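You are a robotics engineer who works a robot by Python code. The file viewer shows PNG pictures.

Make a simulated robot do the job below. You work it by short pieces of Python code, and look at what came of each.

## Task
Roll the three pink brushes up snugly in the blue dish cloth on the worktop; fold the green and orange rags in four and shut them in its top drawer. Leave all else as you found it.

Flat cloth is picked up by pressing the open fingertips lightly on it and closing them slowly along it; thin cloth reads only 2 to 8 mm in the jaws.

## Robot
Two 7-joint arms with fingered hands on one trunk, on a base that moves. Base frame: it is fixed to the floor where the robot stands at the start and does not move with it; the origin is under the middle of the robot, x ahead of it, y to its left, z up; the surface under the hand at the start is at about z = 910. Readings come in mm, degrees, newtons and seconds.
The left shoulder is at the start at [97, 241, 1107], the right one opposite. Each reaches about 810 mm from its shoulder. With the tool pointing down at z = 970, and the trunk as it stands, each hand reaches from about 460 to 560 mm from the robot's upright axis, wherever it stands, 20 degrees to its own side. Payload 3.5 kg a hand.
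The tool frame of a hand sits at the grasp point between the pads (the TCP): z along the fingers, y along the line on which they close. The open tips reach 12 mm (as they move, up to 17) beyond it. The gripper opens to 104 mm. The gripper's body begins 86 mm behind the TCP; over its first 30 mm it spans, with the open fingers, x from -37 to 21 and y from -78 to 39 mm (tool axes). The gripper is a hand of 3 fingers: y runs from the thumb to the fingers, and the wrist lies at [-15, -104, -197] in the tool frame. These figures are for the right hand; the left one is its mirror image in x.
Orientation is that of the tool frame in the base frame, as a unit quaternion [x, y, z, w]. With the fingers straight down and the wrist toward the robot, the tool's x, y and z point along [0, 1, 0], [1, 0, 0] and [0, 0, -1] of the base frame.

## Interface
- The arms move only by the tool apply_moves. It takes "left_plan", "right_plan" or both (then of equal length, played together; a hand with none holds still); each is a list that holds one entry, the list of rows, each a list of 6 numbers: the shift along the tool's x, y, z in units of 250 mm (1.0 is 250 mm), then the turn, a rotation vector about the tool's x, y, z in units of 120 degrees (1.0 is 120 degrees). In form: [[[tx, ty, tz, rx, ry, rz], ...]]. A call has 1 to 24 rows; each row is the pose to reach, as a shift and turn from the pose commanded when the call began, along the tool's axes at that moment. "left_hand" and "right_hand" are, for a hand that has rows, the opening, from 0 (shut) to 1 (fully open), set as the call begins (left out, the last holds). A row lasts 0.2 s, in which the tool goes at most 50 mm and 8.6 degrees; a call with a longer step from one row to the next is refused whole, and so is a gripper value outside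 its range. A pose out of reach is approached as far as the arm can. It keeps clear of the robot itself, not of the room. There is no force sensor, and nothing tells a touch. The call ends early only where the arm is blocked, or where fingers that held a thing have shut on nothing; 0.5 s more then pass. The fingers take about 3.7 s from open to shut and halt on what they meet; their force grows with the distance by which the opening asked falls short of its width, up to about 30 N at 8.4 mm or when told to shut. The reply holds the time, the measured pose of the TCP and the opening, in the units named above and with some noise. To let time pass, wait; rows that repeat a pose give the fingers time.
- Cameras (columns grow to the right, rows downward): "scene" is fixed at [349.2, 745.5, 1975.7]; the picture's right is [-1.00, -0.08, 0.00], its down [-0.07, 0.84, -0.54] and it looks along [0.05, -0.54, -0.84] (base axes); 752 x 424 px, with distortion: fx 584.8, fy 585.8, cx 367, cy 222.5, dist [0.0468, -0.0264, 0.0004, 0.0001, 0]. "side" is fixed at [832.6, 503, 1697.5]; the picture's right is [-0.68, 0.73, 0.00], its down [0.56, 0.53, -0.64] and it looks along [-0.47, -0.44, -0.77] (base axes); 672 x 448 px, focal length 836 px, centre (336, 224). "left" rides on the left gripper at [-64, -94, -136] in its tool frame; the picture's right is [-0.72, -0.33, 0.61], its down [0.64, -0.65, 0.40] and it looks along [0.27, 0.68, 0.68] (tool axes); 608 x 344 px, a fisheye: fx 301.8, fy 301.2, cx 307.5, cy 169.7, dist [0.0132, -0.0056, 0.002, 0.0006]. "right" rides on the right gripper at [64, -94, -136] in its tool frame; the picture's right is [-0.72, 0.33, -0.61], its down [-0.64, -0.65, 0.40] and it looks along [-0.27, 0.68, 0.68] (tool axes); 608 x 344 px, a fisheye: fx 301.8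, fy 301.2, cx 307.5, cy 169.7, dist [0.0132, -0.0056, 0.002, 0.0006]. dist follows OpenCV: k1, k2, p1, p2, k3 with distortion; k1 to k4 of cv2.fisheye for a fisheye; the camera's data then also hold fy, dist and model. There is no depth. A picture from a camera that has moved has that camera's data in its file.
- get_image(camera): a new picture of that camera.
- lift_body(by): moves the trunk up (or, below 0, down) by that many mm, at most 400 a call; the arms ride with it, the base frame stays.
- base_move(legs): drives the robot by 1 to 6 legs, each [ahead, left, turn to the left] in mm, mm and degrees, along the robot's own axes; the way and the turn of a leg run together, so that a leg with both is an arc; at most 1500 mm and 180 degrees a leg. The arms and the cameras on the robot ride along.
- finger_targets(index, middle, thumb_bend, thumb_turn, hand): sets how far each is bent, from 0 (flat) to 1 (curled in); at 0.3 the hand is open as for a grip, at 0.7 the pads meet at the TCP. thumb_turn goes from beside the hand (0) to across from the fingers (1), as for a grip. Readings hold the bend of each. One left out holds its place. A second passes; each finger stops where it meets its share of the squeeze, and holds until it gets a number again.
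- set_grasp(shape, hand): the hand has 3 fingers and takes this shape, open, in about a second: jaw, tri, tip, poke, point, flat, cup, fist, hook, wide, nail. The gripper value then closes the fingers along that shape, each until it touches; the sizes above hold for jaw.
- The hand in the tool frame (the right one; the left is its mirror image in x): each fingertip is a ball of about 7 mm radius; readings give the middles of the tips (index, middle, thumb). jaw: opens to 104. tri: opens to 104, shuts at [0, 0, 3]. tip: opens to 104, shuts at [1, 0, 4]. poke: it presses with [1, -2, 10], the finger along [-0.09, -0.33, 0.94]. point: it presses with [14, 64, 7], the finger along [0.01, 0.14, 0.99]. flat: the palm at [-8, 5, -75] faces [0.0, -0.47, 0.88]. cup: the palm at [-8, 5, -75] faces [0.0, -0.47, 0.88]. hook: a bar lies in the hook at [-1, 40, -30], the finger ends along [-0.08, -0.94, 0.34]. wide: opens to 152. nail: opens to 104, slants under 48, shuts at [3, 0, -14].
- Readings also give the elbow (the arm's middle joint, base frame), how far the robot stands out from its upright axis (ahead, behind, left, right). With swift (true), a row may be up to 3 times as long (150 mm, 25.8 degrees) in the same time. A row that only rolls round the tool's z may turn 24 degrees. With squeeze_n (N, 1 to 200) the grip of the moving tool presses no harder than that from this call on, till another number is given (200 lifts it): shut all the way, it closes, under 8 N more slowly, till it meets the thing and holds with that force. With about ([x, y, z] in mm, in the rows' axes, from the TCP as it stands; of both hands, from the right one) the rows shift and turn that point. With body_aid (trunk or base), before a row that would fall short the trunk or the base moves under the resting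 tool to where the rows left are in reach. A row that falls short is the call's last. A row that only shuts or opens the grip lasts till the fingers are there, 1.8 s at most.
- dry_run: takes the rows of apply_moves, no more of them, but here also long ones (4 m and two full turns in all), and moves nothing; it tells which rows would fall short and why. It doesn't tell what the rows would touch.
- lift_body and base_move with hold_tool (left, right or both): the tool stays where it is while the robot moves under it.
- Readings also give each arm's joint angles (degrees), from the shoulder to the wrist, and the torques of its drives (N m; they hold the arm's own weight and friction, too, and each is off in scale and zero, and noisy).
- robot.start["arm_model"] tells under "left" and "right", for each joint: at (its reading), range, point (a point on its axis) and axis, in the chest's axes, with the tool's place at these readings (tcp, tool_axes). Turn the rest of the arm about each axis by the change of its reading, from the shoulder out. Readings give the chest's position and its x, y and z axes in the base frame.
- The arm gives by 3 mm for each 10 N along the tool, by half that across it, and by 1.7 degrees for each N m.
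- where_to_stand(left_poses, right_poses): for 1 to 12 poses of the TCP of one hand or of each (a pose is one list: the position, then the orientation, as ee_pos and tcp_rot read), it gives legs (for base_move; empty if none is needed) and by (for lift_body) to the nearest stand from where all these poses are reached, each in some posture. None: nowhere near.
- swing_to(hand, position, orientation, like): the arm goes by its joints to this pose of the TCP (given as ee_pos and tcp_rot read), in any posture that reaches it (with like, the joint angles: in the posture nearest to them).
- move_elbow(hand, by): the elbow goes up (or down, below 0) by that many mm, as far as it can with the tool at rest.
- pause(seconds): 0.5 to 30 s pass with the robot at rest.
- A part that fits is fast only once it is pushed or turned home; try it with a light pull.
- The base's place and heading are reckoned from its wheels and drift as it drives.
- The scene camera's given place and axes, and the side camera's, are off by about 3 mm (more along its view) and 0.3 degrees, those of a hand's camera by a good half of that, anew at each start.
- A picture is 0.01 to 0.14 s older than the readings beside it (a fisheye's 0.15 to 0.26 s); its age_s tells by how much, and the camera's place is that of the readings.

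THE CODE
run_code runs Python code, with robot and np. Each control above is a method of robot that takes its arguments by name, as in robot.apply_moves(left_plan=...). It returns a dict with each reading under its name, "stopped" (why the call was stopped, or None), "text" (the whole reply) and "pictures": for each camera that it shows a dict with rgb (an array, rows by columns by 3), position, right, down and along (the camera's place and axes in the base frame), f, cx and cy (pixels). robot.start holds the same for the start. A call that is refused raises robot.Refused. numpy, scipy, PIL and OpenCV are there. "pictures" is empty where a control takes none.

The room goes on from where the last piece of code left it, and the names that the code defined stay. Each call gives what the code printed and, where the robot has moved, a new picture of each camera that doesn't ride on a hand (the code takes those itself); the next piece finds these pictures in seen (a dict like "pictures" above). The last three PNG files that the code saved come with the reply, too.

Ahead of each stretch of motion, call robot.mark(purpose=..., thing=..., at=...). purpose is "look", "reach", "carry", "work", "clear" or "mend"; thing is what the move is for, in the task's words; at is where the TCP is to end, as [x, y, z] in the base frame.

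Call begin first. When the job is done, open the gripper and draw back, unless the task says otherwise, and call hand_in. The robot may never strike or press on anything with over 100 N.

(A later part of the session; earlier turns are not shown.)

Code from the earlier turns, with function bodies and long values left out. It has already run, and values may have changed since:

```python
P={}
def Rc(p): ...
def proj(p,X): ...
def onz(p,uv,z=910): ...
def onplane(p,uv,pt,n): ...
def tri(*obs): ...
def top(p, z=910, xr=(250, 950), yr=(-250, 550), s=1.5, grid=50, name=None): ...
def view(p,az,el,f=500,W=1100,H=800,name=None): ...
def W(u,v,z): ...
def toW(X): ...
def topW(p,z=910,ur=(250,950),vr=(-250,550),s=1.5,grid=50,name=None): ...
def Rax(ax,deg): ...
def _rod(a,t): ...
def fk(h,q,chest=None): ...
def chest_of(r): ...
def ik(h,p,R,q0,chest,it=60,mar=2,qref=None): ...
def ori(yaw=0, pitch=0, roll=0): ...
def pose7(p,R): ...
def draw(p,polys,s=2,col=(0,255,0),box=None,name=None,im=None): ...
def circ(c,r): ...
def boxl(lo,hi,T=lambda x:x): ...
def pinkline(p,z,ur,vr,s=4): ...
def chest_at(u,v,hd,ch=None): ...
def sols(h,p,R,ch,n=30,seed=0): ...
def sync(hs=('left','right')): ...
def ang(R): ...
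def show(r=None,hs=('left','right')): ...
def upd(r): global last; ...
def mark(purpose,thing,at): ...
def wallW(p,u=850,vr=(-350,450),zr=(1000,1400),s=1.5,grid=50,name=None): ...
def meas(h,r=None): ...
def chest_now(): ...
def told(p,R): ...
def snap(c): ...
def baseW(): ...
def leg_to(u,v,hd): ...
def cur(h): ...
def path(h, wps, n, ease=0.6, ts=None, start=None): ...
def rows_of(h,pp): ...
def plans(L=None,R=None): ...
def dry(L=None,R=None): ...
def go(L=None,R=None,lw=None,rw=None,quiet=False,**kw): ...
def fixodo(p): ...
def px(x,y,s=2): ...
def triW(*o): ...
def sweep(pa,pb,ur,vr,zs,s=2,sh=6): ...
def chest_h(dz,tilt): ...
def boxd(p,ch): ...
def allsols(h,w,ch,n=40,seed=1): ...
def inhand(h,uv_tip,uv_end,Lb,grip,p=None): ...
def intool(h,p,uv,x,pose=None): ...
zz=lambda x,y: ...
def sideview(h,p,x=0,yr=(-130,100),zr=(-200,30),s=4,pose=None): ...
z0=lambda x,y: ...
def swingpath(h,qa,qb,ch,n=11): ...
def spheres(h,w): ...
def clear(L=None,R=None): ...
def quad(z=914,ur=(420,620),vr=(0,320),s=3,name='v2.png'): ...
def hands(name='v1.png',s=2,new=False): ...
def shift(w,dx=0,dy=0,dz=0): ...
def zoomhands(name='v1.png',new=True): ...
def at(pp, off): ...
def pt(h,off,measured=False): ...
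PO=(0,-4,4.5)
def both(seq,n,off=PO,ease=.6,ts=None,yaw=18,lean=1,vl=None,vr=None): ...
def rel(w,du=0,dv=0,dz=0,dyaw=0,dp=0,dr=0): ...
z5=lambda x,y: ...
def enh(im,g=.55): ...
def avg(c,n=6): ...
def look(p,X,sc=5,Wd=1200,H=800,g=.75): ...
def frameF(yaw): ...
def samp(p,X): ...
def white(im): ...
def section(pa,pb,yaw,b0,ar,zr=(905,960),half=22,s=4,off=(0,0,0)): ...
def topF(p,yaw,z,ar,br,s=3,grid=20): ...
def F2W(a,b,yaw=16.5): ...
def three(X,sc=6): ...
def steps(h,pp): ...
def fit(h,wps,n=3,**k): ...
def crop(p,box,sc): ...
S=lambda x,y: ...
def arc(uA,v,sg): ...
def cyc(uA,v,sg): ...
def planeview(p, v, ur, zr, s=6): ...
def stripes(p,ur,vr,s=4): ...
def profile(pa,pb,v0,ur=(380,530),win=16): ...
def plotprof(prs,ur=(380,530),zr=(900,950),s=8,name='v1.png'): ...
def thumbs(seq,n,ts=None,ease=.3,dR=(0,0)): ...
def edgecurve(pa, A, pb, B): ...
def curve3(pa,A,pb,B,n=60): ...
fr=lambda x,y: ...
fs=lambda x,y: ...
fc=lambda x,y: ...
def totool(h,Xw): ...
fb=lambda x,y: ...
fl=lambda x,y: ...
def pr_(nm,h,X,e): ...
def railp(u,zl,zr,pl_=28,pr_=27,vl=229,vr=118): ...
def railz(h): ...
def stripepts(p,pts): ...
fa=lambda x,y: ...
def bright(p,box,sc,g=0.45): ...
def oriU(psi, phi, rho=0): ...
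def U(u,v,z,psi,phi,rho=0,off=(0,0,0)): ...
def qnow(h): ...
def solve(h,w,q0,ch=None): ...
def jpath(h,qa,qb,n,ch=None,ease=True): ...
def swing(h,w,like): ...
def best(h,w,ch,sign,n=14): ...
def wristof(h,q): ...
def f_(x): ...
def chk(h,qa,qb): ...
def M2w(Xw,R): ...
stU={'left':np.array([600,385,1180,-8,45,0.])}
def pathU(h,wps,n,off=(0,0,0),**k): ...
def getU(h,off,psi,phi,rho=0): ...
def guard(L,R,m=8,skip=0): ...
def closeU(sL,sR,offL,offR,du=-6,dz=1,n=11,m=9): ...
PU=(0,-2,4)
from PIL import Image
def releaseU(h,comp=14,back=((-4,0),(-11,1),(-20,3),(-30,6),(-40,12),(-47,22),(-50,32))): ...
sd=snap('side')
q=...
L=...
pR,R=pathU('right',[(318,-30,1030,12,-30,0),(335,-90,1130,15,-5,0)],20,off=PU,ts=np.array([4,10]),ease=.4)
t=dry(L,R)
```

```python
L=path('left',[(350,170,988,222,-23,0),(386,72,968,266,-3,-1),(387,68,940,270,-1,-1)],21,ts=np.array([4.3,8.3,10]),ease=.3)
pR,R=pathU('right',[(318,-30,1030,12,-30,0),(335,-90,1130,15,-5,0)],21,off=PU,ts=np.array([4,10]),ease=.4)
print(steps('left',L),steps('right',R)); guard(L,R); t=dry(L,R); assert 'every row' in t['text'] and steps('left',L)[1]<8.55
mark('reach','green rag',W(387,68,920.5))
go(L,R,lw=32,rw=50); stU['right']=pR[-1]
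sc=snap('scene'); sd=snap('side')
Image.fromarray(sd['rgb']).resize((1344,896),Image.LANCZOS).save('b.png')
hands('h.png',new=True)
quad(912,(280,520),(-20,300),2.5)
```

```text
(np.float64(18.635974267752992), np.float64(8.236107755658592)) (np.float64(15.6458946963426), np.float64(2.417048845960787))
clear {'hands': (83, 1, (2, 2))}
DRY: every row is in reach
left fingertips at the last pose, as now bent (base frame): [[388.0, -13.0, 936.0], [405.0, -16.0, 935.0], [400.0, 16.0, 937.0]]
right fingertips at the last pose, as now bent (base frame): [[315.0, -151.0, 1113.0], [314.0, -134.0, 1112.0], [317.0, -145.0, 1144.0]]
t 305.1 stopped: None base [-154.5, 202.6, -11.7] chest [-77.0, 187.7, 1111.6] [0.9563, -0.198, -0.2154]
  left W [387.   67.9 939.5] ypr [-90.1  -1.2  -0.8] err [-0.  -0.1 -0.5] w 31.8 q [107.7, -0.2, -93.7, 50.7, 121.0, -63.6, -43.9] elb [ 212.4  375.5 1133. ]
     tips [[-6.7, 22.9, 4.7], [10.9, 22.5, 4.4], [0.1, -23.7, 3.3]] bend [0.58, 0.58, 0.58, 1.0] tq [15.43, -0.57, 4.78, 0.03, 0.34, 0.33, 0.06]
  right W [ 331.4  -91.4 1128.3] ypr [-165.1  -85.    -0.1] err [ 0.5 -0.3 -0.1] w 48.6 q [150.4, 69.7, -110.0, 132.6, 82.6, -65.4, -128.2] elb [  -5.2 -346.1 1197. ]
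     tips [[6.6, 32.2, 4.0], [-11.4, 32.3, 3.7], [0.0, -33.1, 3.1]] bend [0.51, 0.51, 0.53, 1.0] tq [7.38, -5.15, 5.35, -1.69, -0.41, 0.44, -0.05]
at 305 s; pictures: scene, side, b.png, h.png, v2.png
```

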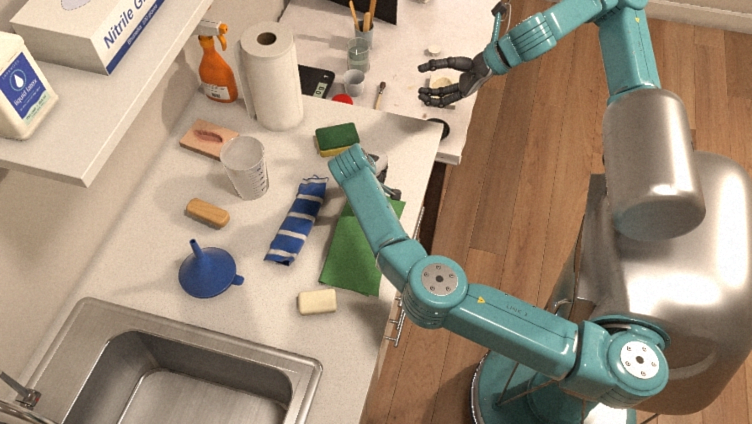

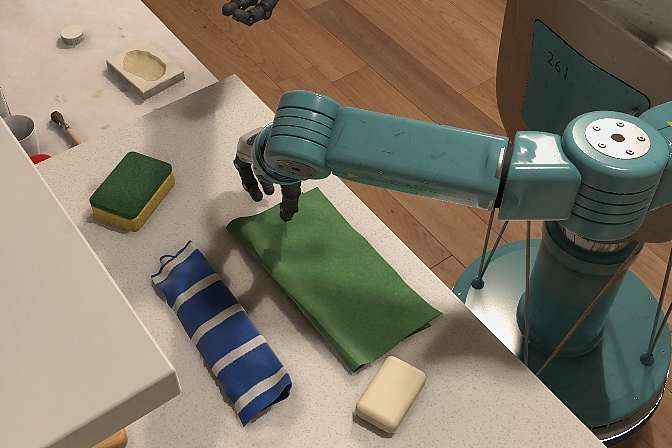

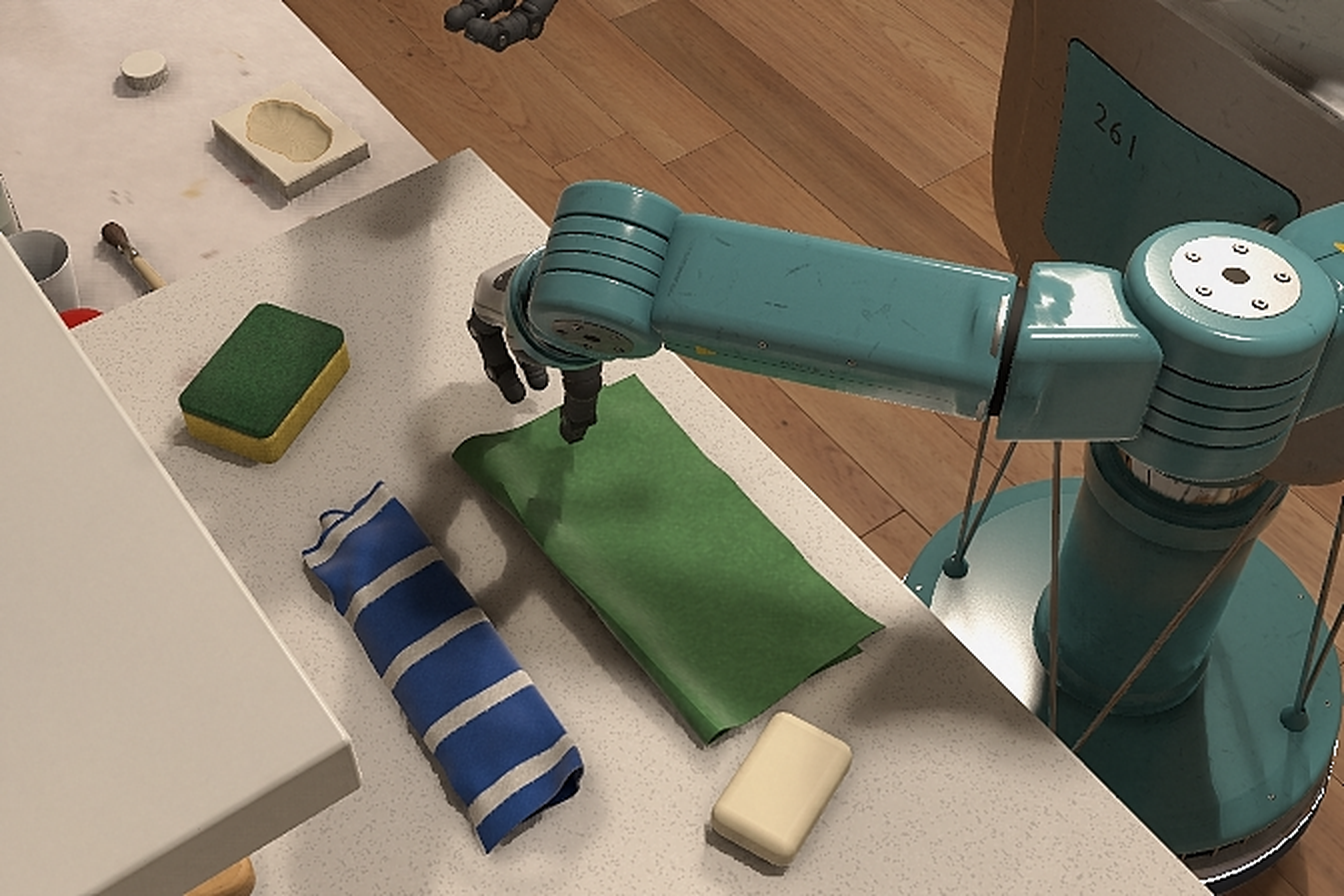

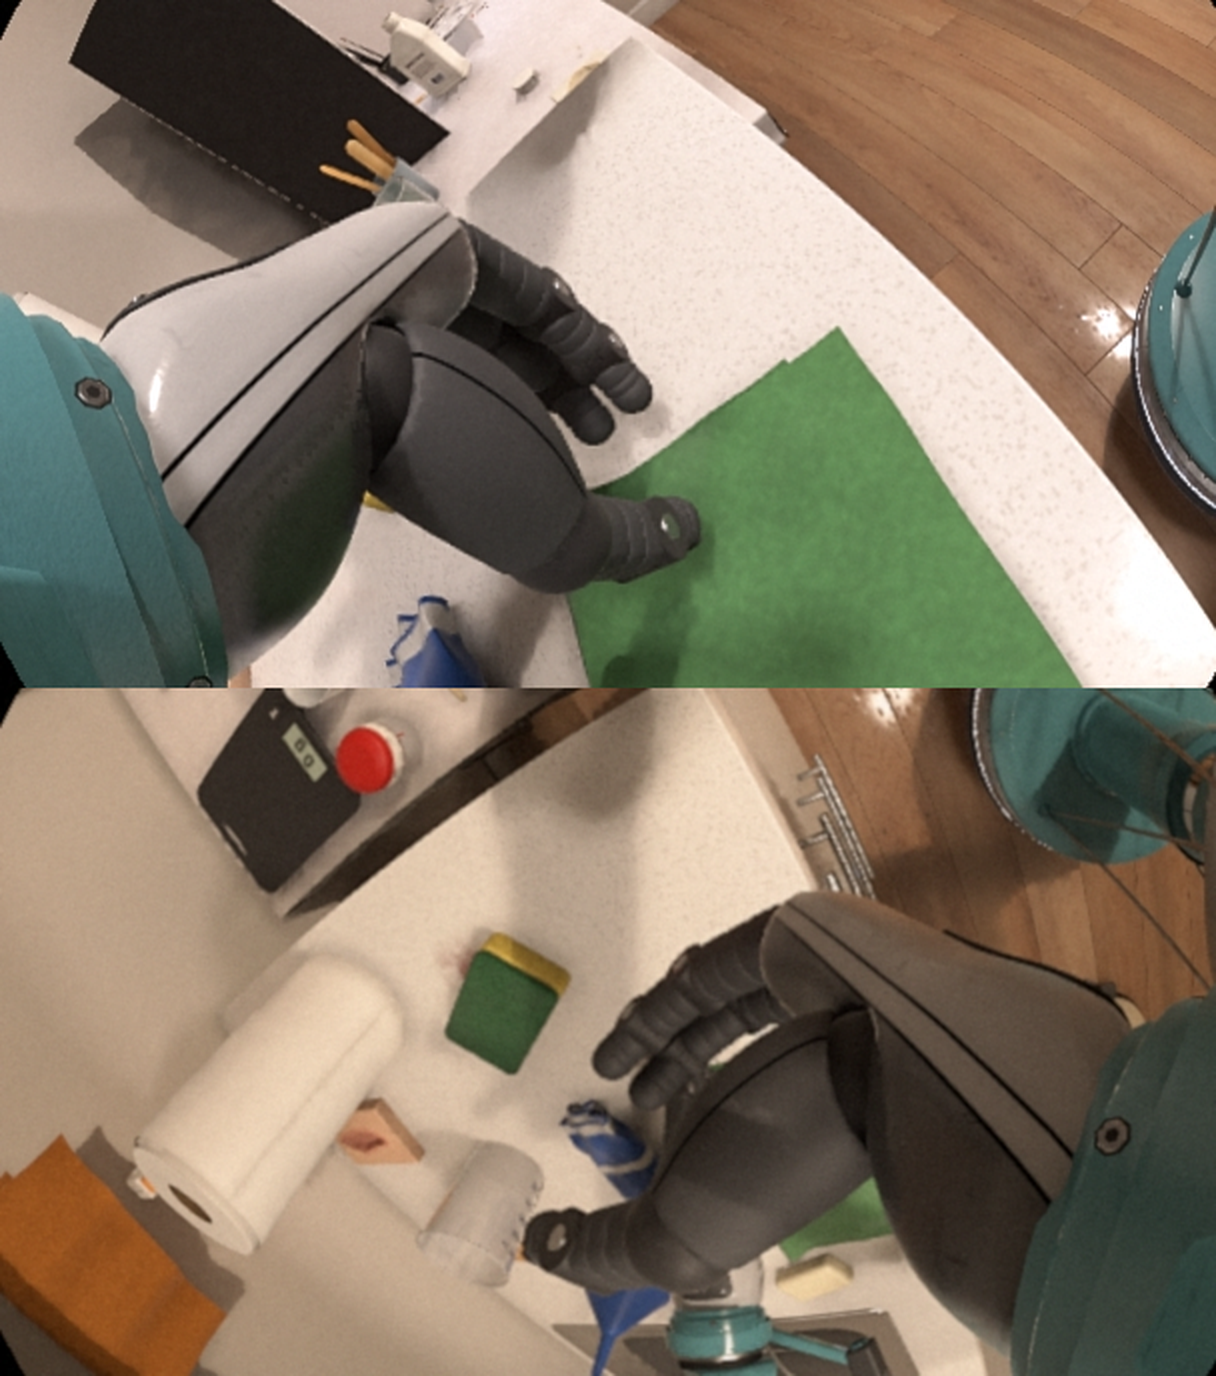

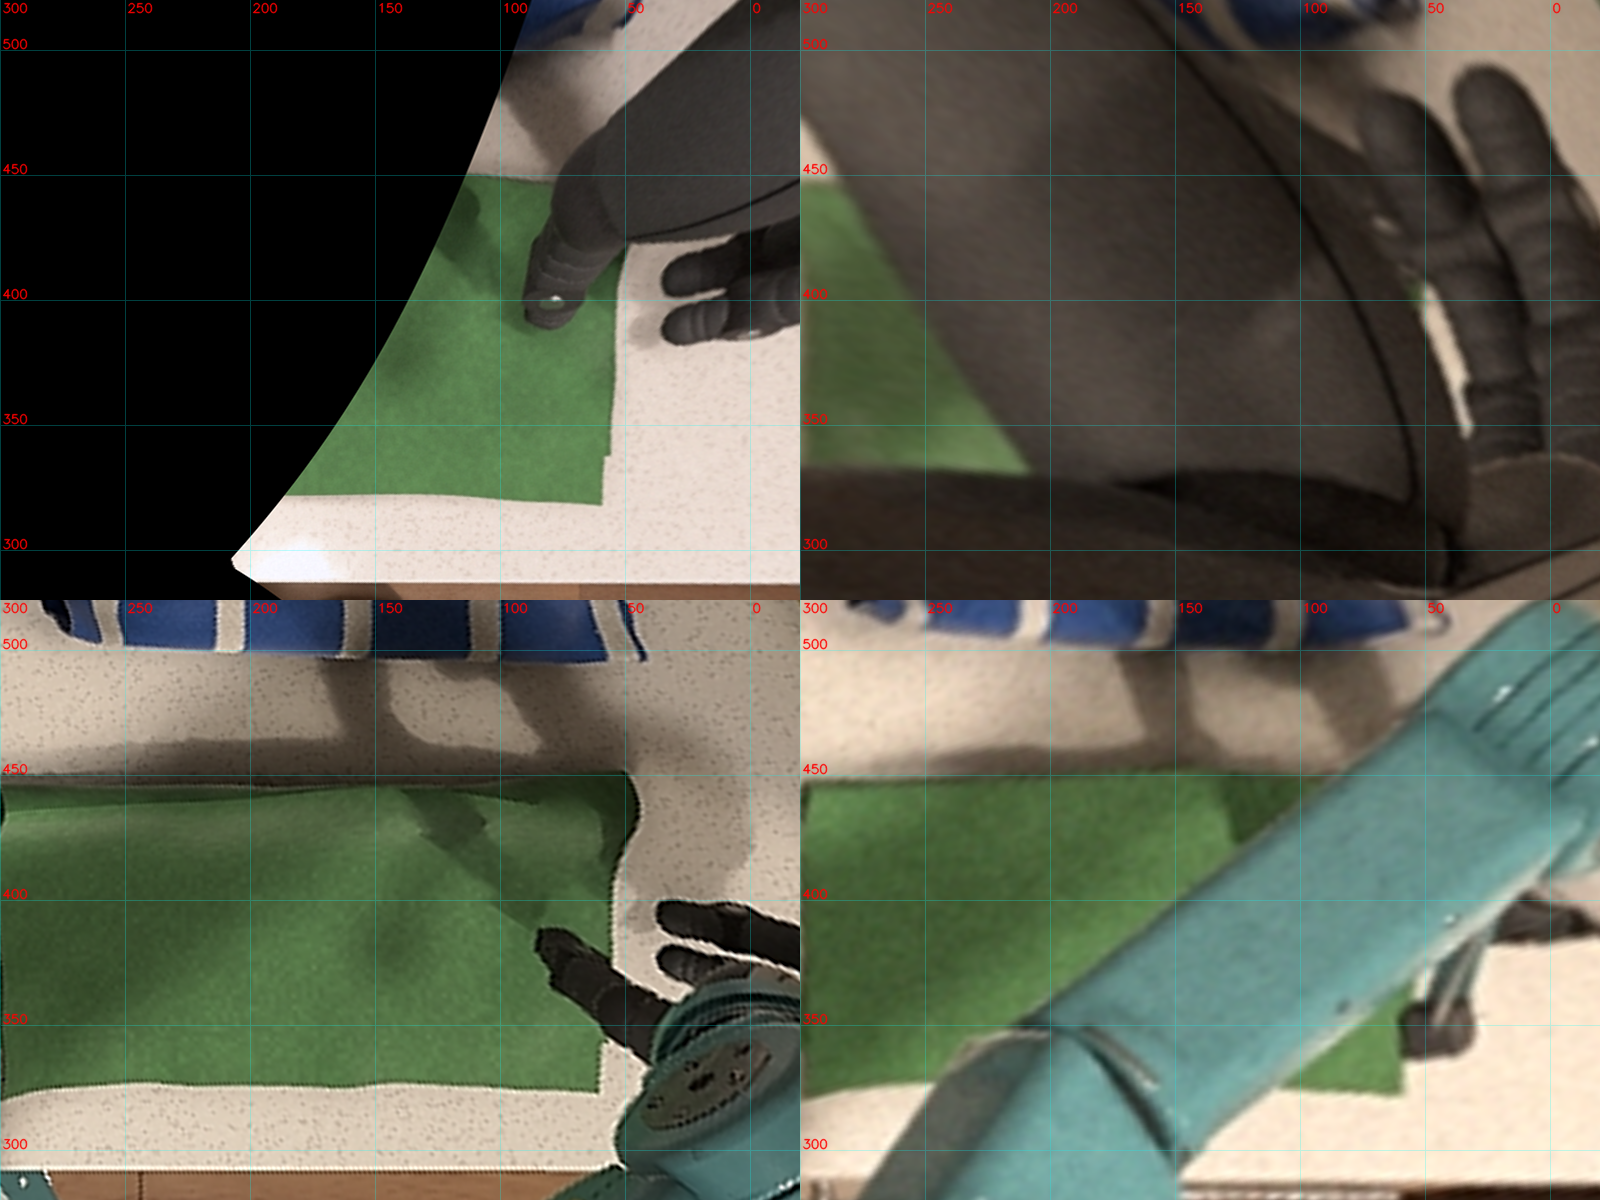

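```python
pic_handle3=P['right']; pic_pot=[P['left'],P['scene']]
L=path('left',[(387,68,920.4,-90,-1,-1)],4,ease=.7)
go(L,None)
w=cur('left')
L=np.array([shift(w,0,-d,0) for d in [2.3,4.6,7,9.3,11.6,14,16,17,17]])
mark('work','green rag',W(*L[-1][:3]))
go(L,None,lw=0,squeeze_n=14)
L=path('left',[(387,86,950,-90,0,0)],4,ease=.5)
go(L,None)
sc=snap('scene'); sd=snap('side')
Image.fromarray(sd['rgb']).resize((1344,896),Image.LANCZOS).save('b.png')
hands('h.png',new=True)
```

```text
t 306.2 stopped: None base [-154.6, 202.6, -11.7] chest [-77.5, 188.0, 1111.8] [0.9564, -0.198, -0.2148]
  left W [386.8  68.  922.4] ypr [-90.1  -1.1  -0.7] err [-0.2 -0.   2. ] w 32.1 q [105.8, 0.0, -93.9, 51.1, 119.8, -62.2, -44.4] elb [ 213.2  376.6 1123. ]
     tips [[-6.7, 22.9, 4.7], [10.9, 22.5, 4.4], [0.1, -23.7, 3.3]] bend [0.58, 0.58, 0.58, 1.0] tq [13.23, -1.72, 3.86, -0.27, 0.1, 0.01, -0.05]
t 308.2 stopped: None base [-154.6, 202.6, -11.7] chest [-77.5, 187.8, 1111.7] [0.9564, -0.198, -0.2149]
  left W [386.8  83.3 923.5] ypr [-90.2  -0.9  -1.1] err [-0.2 -1.7  2.8] w 0.0 q [105.6, 3.1, -93.3, 54.2, 119.6, -62.4, -44.3] elb [ 214.1  393.1 1123. ]
     tips [[-4.4, 4.9, 5.0], [13.0, 4.6, 4.2], [1.1, -10.7, 4.3]] bend [0.68, 0.7, 0.7, 1.0] tq [12.62, -0.57, 3.1, -0.04, -0.24, -0.04, -0.04]
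t 309.5 stopped: None base [-154.6, 202.6, -11.7] chest [-77.2, 187.8, 1112.2] [0.9564, -0.198, -0.2148]
  left W [387.   85.6 949.6] ypr [-90.2   0.   -0.2] err [ 0.  -0.4 -0.4] w 0.0 q [108.6, 4.5, -93.5, 56.2, 121.4, -62.5, -43.6] elb [ 213.8  400.2 1139. ]
     tips [[-2.4, 4.0, 4.0], [12.5, 3.7, 5.0], [1.5, -10.9, 4.3]] bend [0.68, 0.7, 0.7, 1.0] tq [15.39, -1.39, 5.42, -0.45, 0.37, 0.22, 0.04]
at 309 s; pictures: scene, side, b.png, h.png
```

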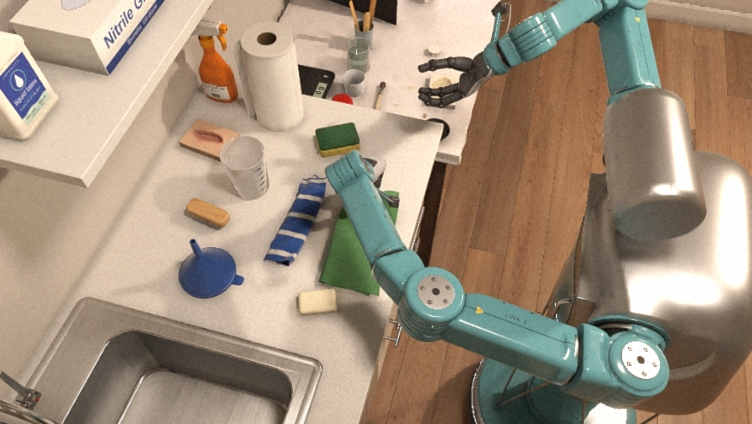

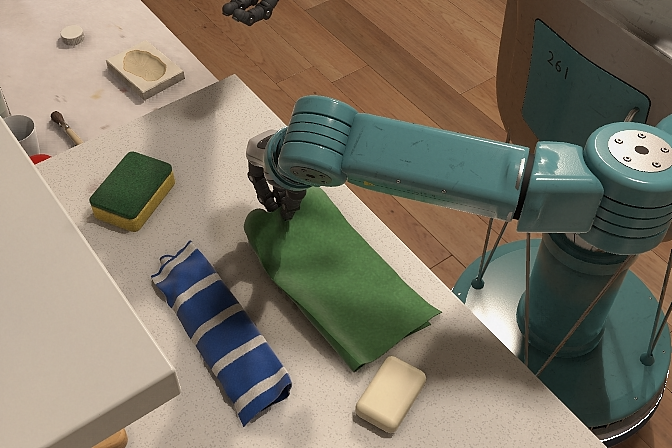

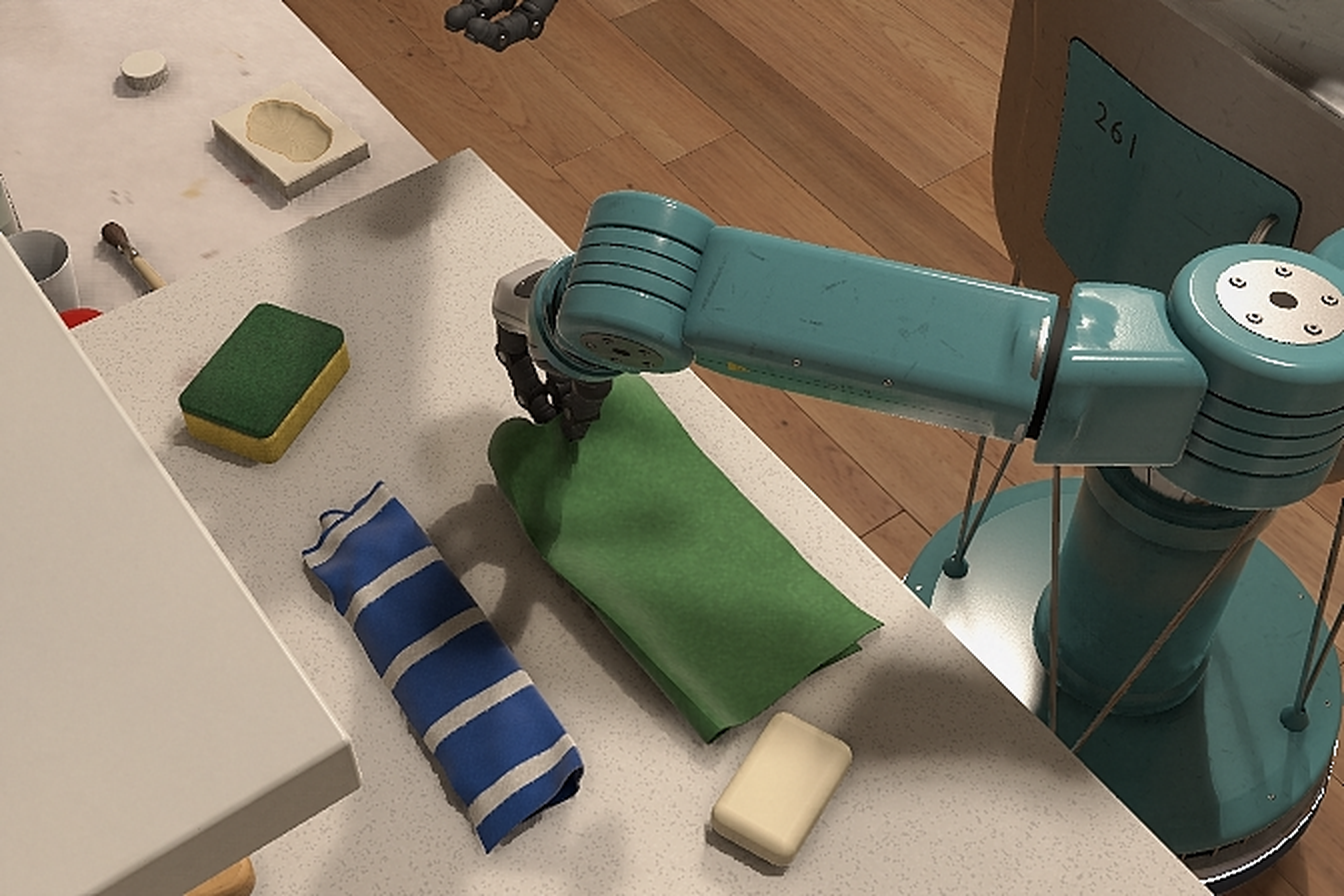

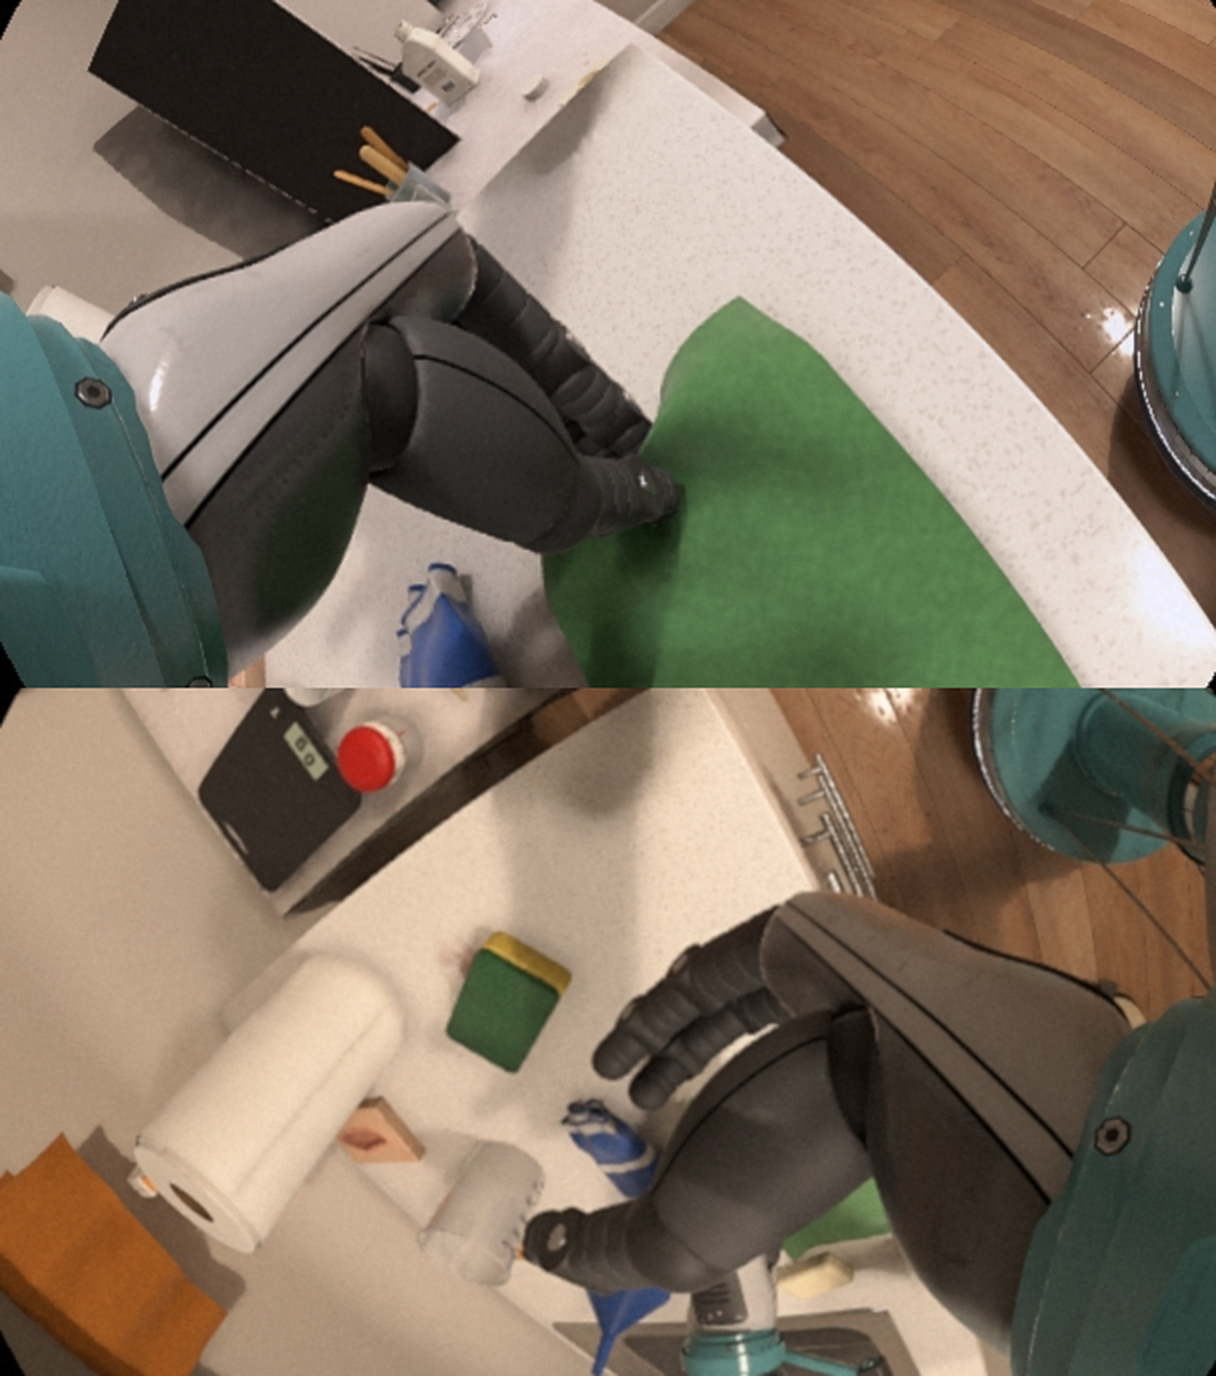

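```python
st=pt('left',PO)
pp=path('left',[(387,120,978,-90,4,0),(387,165,998,-90,11,0),(387,205,994,-90,19,0)],9,start=st,ease=.4)
L=at(pp,PO); guard(L,None); print(steps('left',L))
mark('work','green rag',W(*L[-1][:3]))
go(L,None)
sc=snap('scene'); sd=snap('side')
Image.fromarray(sd['rgb']).resize((1344,896),Image.LANCZOS).save('b.png')
hands('h.png',new=True)
Image.fromarray(sc['rgb']).crop((250,140,490,340)).resize((1200,1000),Image.LANCZOS).save('a.png')
```

```text
clear {'hands': (143, 0, (5, 11))}
(np.float64(19.331419748231642), np.float64(2.9066858798674478))
t 311.9 stopped: None base [-154.6, 202.6, -11.7] chest [-77.1, 187.7, 1111.7] [0.9563, -0.198, -0.2153]
  left W [386.8 203.  998.9] ypr [-89.9  19.1  -0.1] err [-0.2  0.3 -0.7] w 0.0 q [102.0, 32.1, -80.5, 74.9, 130.5, -61.4, -54.6] elb [ 184.7  542.2 1110. ]
     tips [[-2.4, 4.0, 4.0], [12.5, 3.7, 5.0], [1.5, -10.9, 4.3]] bend [0.68, 0.7, 0.7, 1.0] tq [15.16, -1.92, 5.85, 0.36, 0.53, 0.27, 0.08]
at 312 s; pictures: scene, side, b.png, h.png, a.png
```

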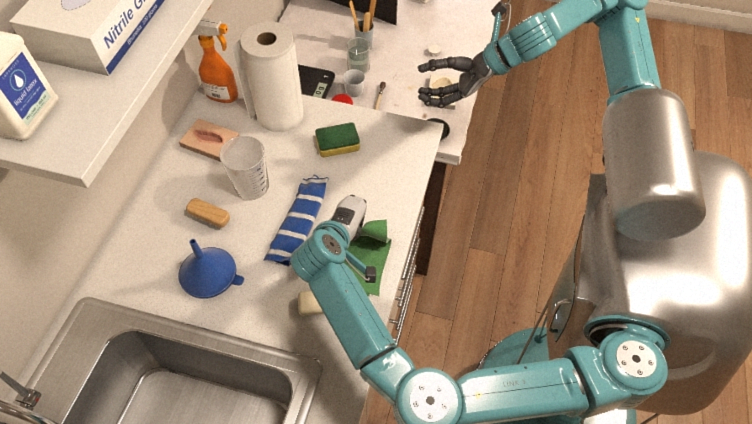

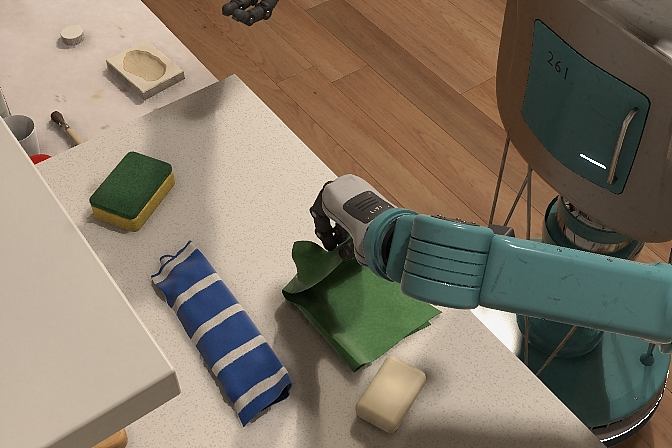

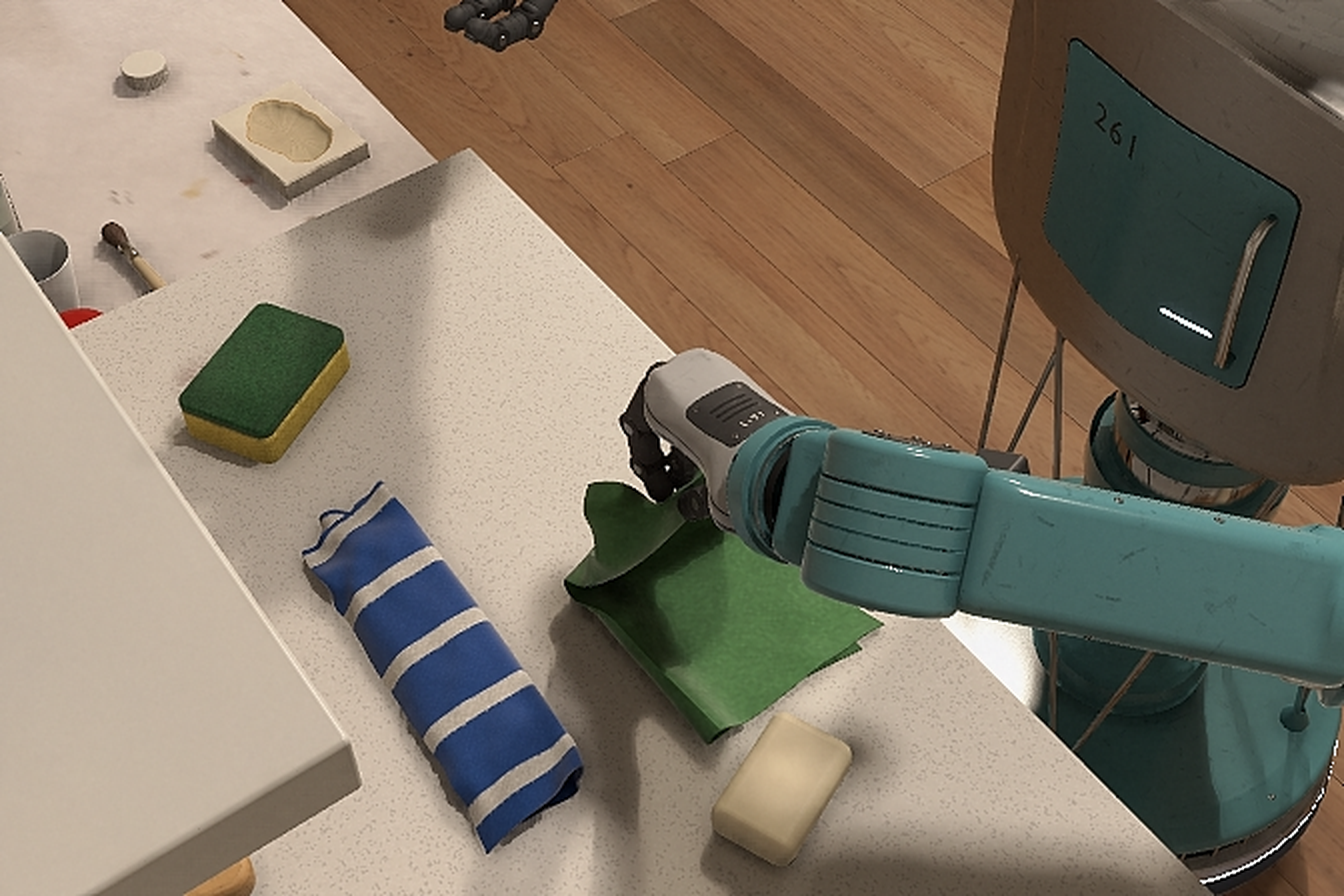

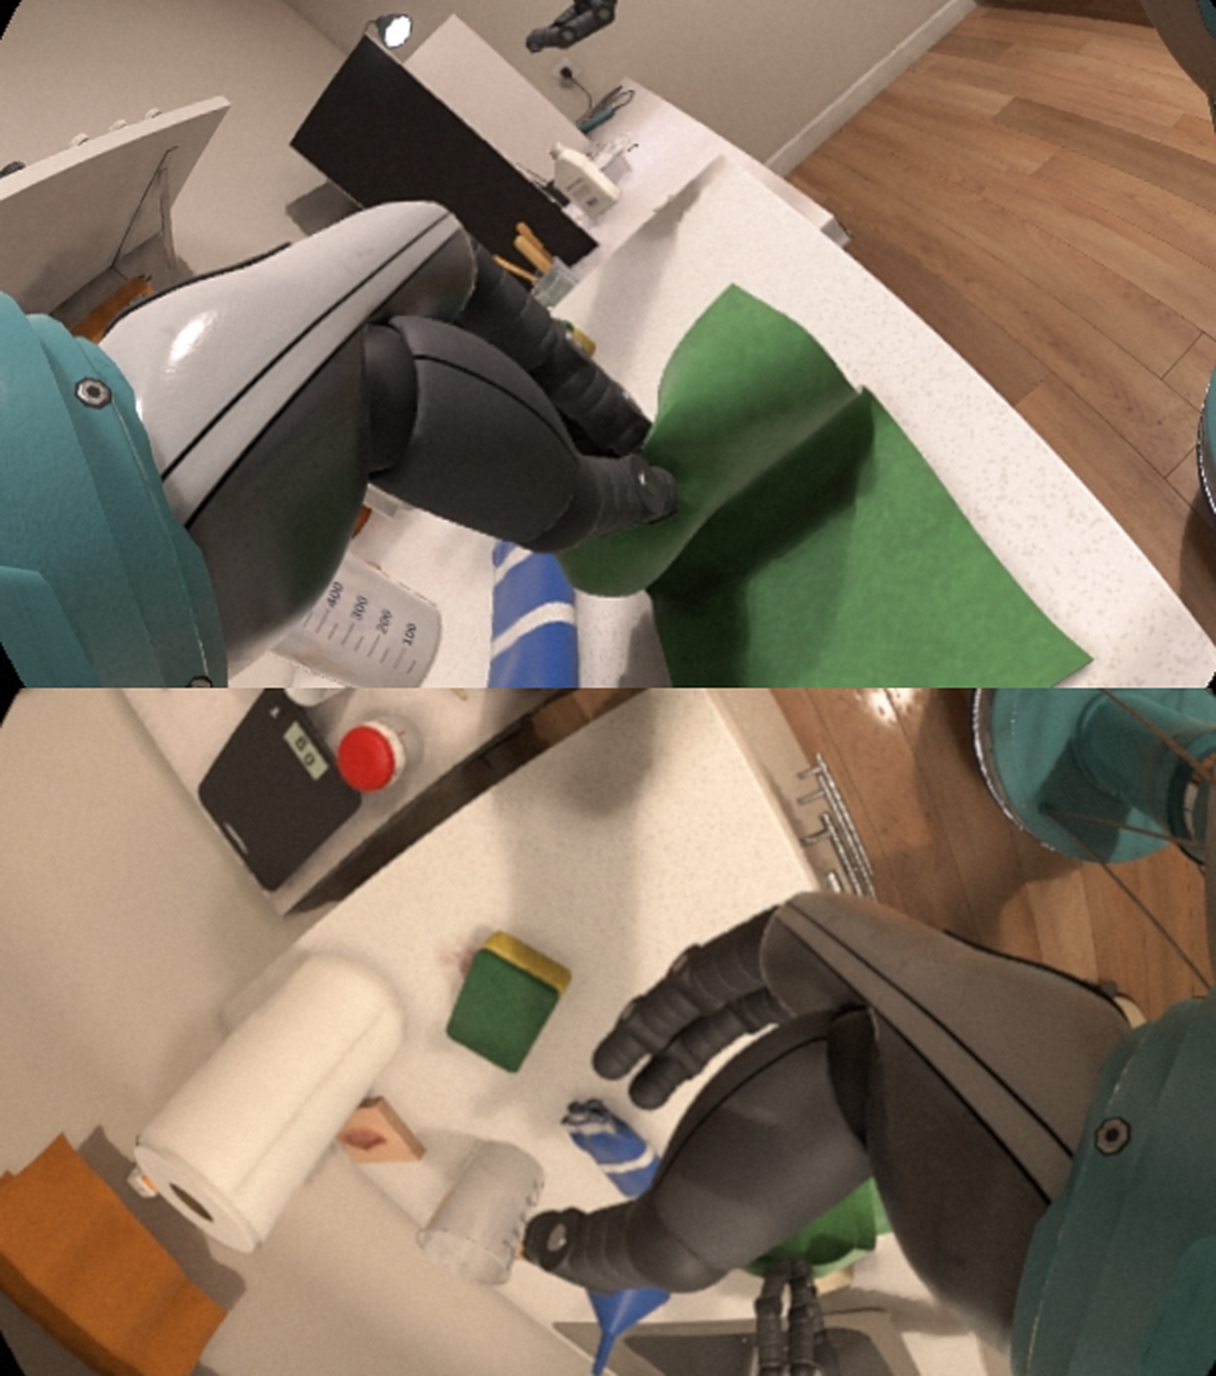

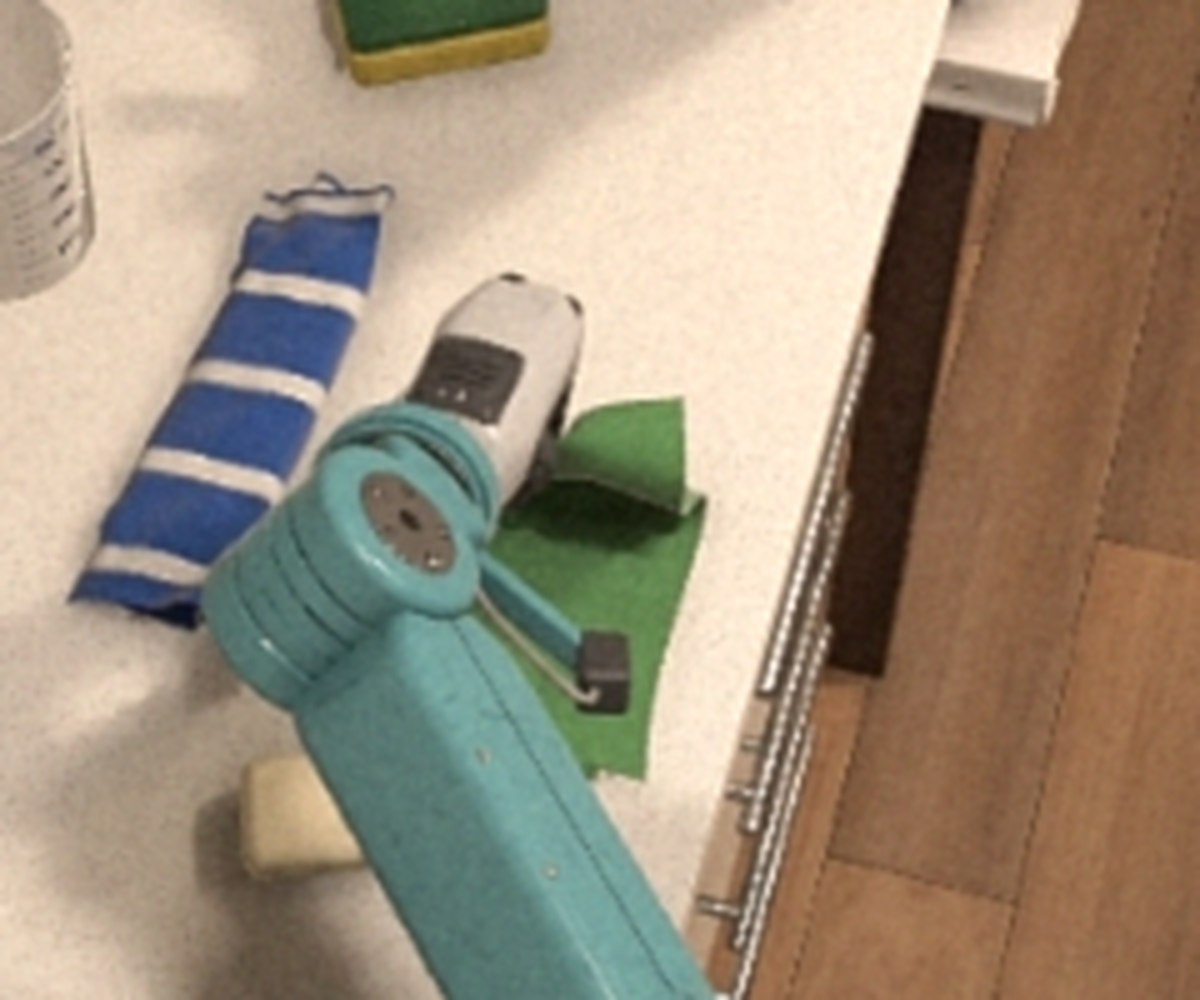

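```python
l=P['left']
print('near corner',triW((l,px(733,285)),(sc,(250+683/5-.4,140+398/5-.4))))
print('near kink',triW((l,px(862,388)),(sc,(250+706/5-.4,140+494/5-.4))))
print('far kink',toW(onz(sd,px(566,586),916)))
st=pt('left',PO)
pp=path('left',[(387,238,974,-90,23,0),(387,259,943,-90,26,0)],6,start=st,ease=.6)
L=at(pp,PO); clear(L,None); print(steps('left',L))
mark('work','green rag',W(*L[-1][:3]))
go(L,None)
sc=snap('scene'); sd=snap('side')
Image.fromarray(sd['rgb']).crop((240,200,480,440)).resize((1200,1200),Image.LANCZOS).save('b.png')
hands('h.png',new=True)
quad(914,(280,520),(100,420),2.5)
```

```text
near corner (array([ 336.2,  176.4, 1006.8]), [1.8, 1.8])
near kink (array([325.3, 177.2, 940.1]), [0.8, 0.8])
far kink [450.3 173.7 916. ]
clear {'l-soap': (19, 5, 10), 'hands': (259, 0, (8, 11))}
(np.float64(16.043744583983482), np.float64(1.5940788417384122))
t 313.5 stopped: None base [-154.6, 202.6, -11.7] chest [-77.5, 187.9, 1112.9] [0.9565, -0.1981, -0.214]
  left W [387.1 257.4 948.5] ypr [-89.9  25.9  -0. ] err [ 0.1  0.  -0.3] w 0.0 q [90.9, 40.1, -76.1, 75.3, 136.0, -61.7, -68.6] elb [ 159.3  579.1 1066. ]
     tips [[-2.4, 4.0, 4.0], [12.5, 3.7, 5.0], [1.5, -10.9, 4.3]] bend [0.68, 0.7, 0.7, 1.0] tq [13.78, -0.53, 5.77, 1.61, 0.58, 0.31, 0.08]
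at 313 s; pictures: scene, side, b.png, h.png, v2.png
```

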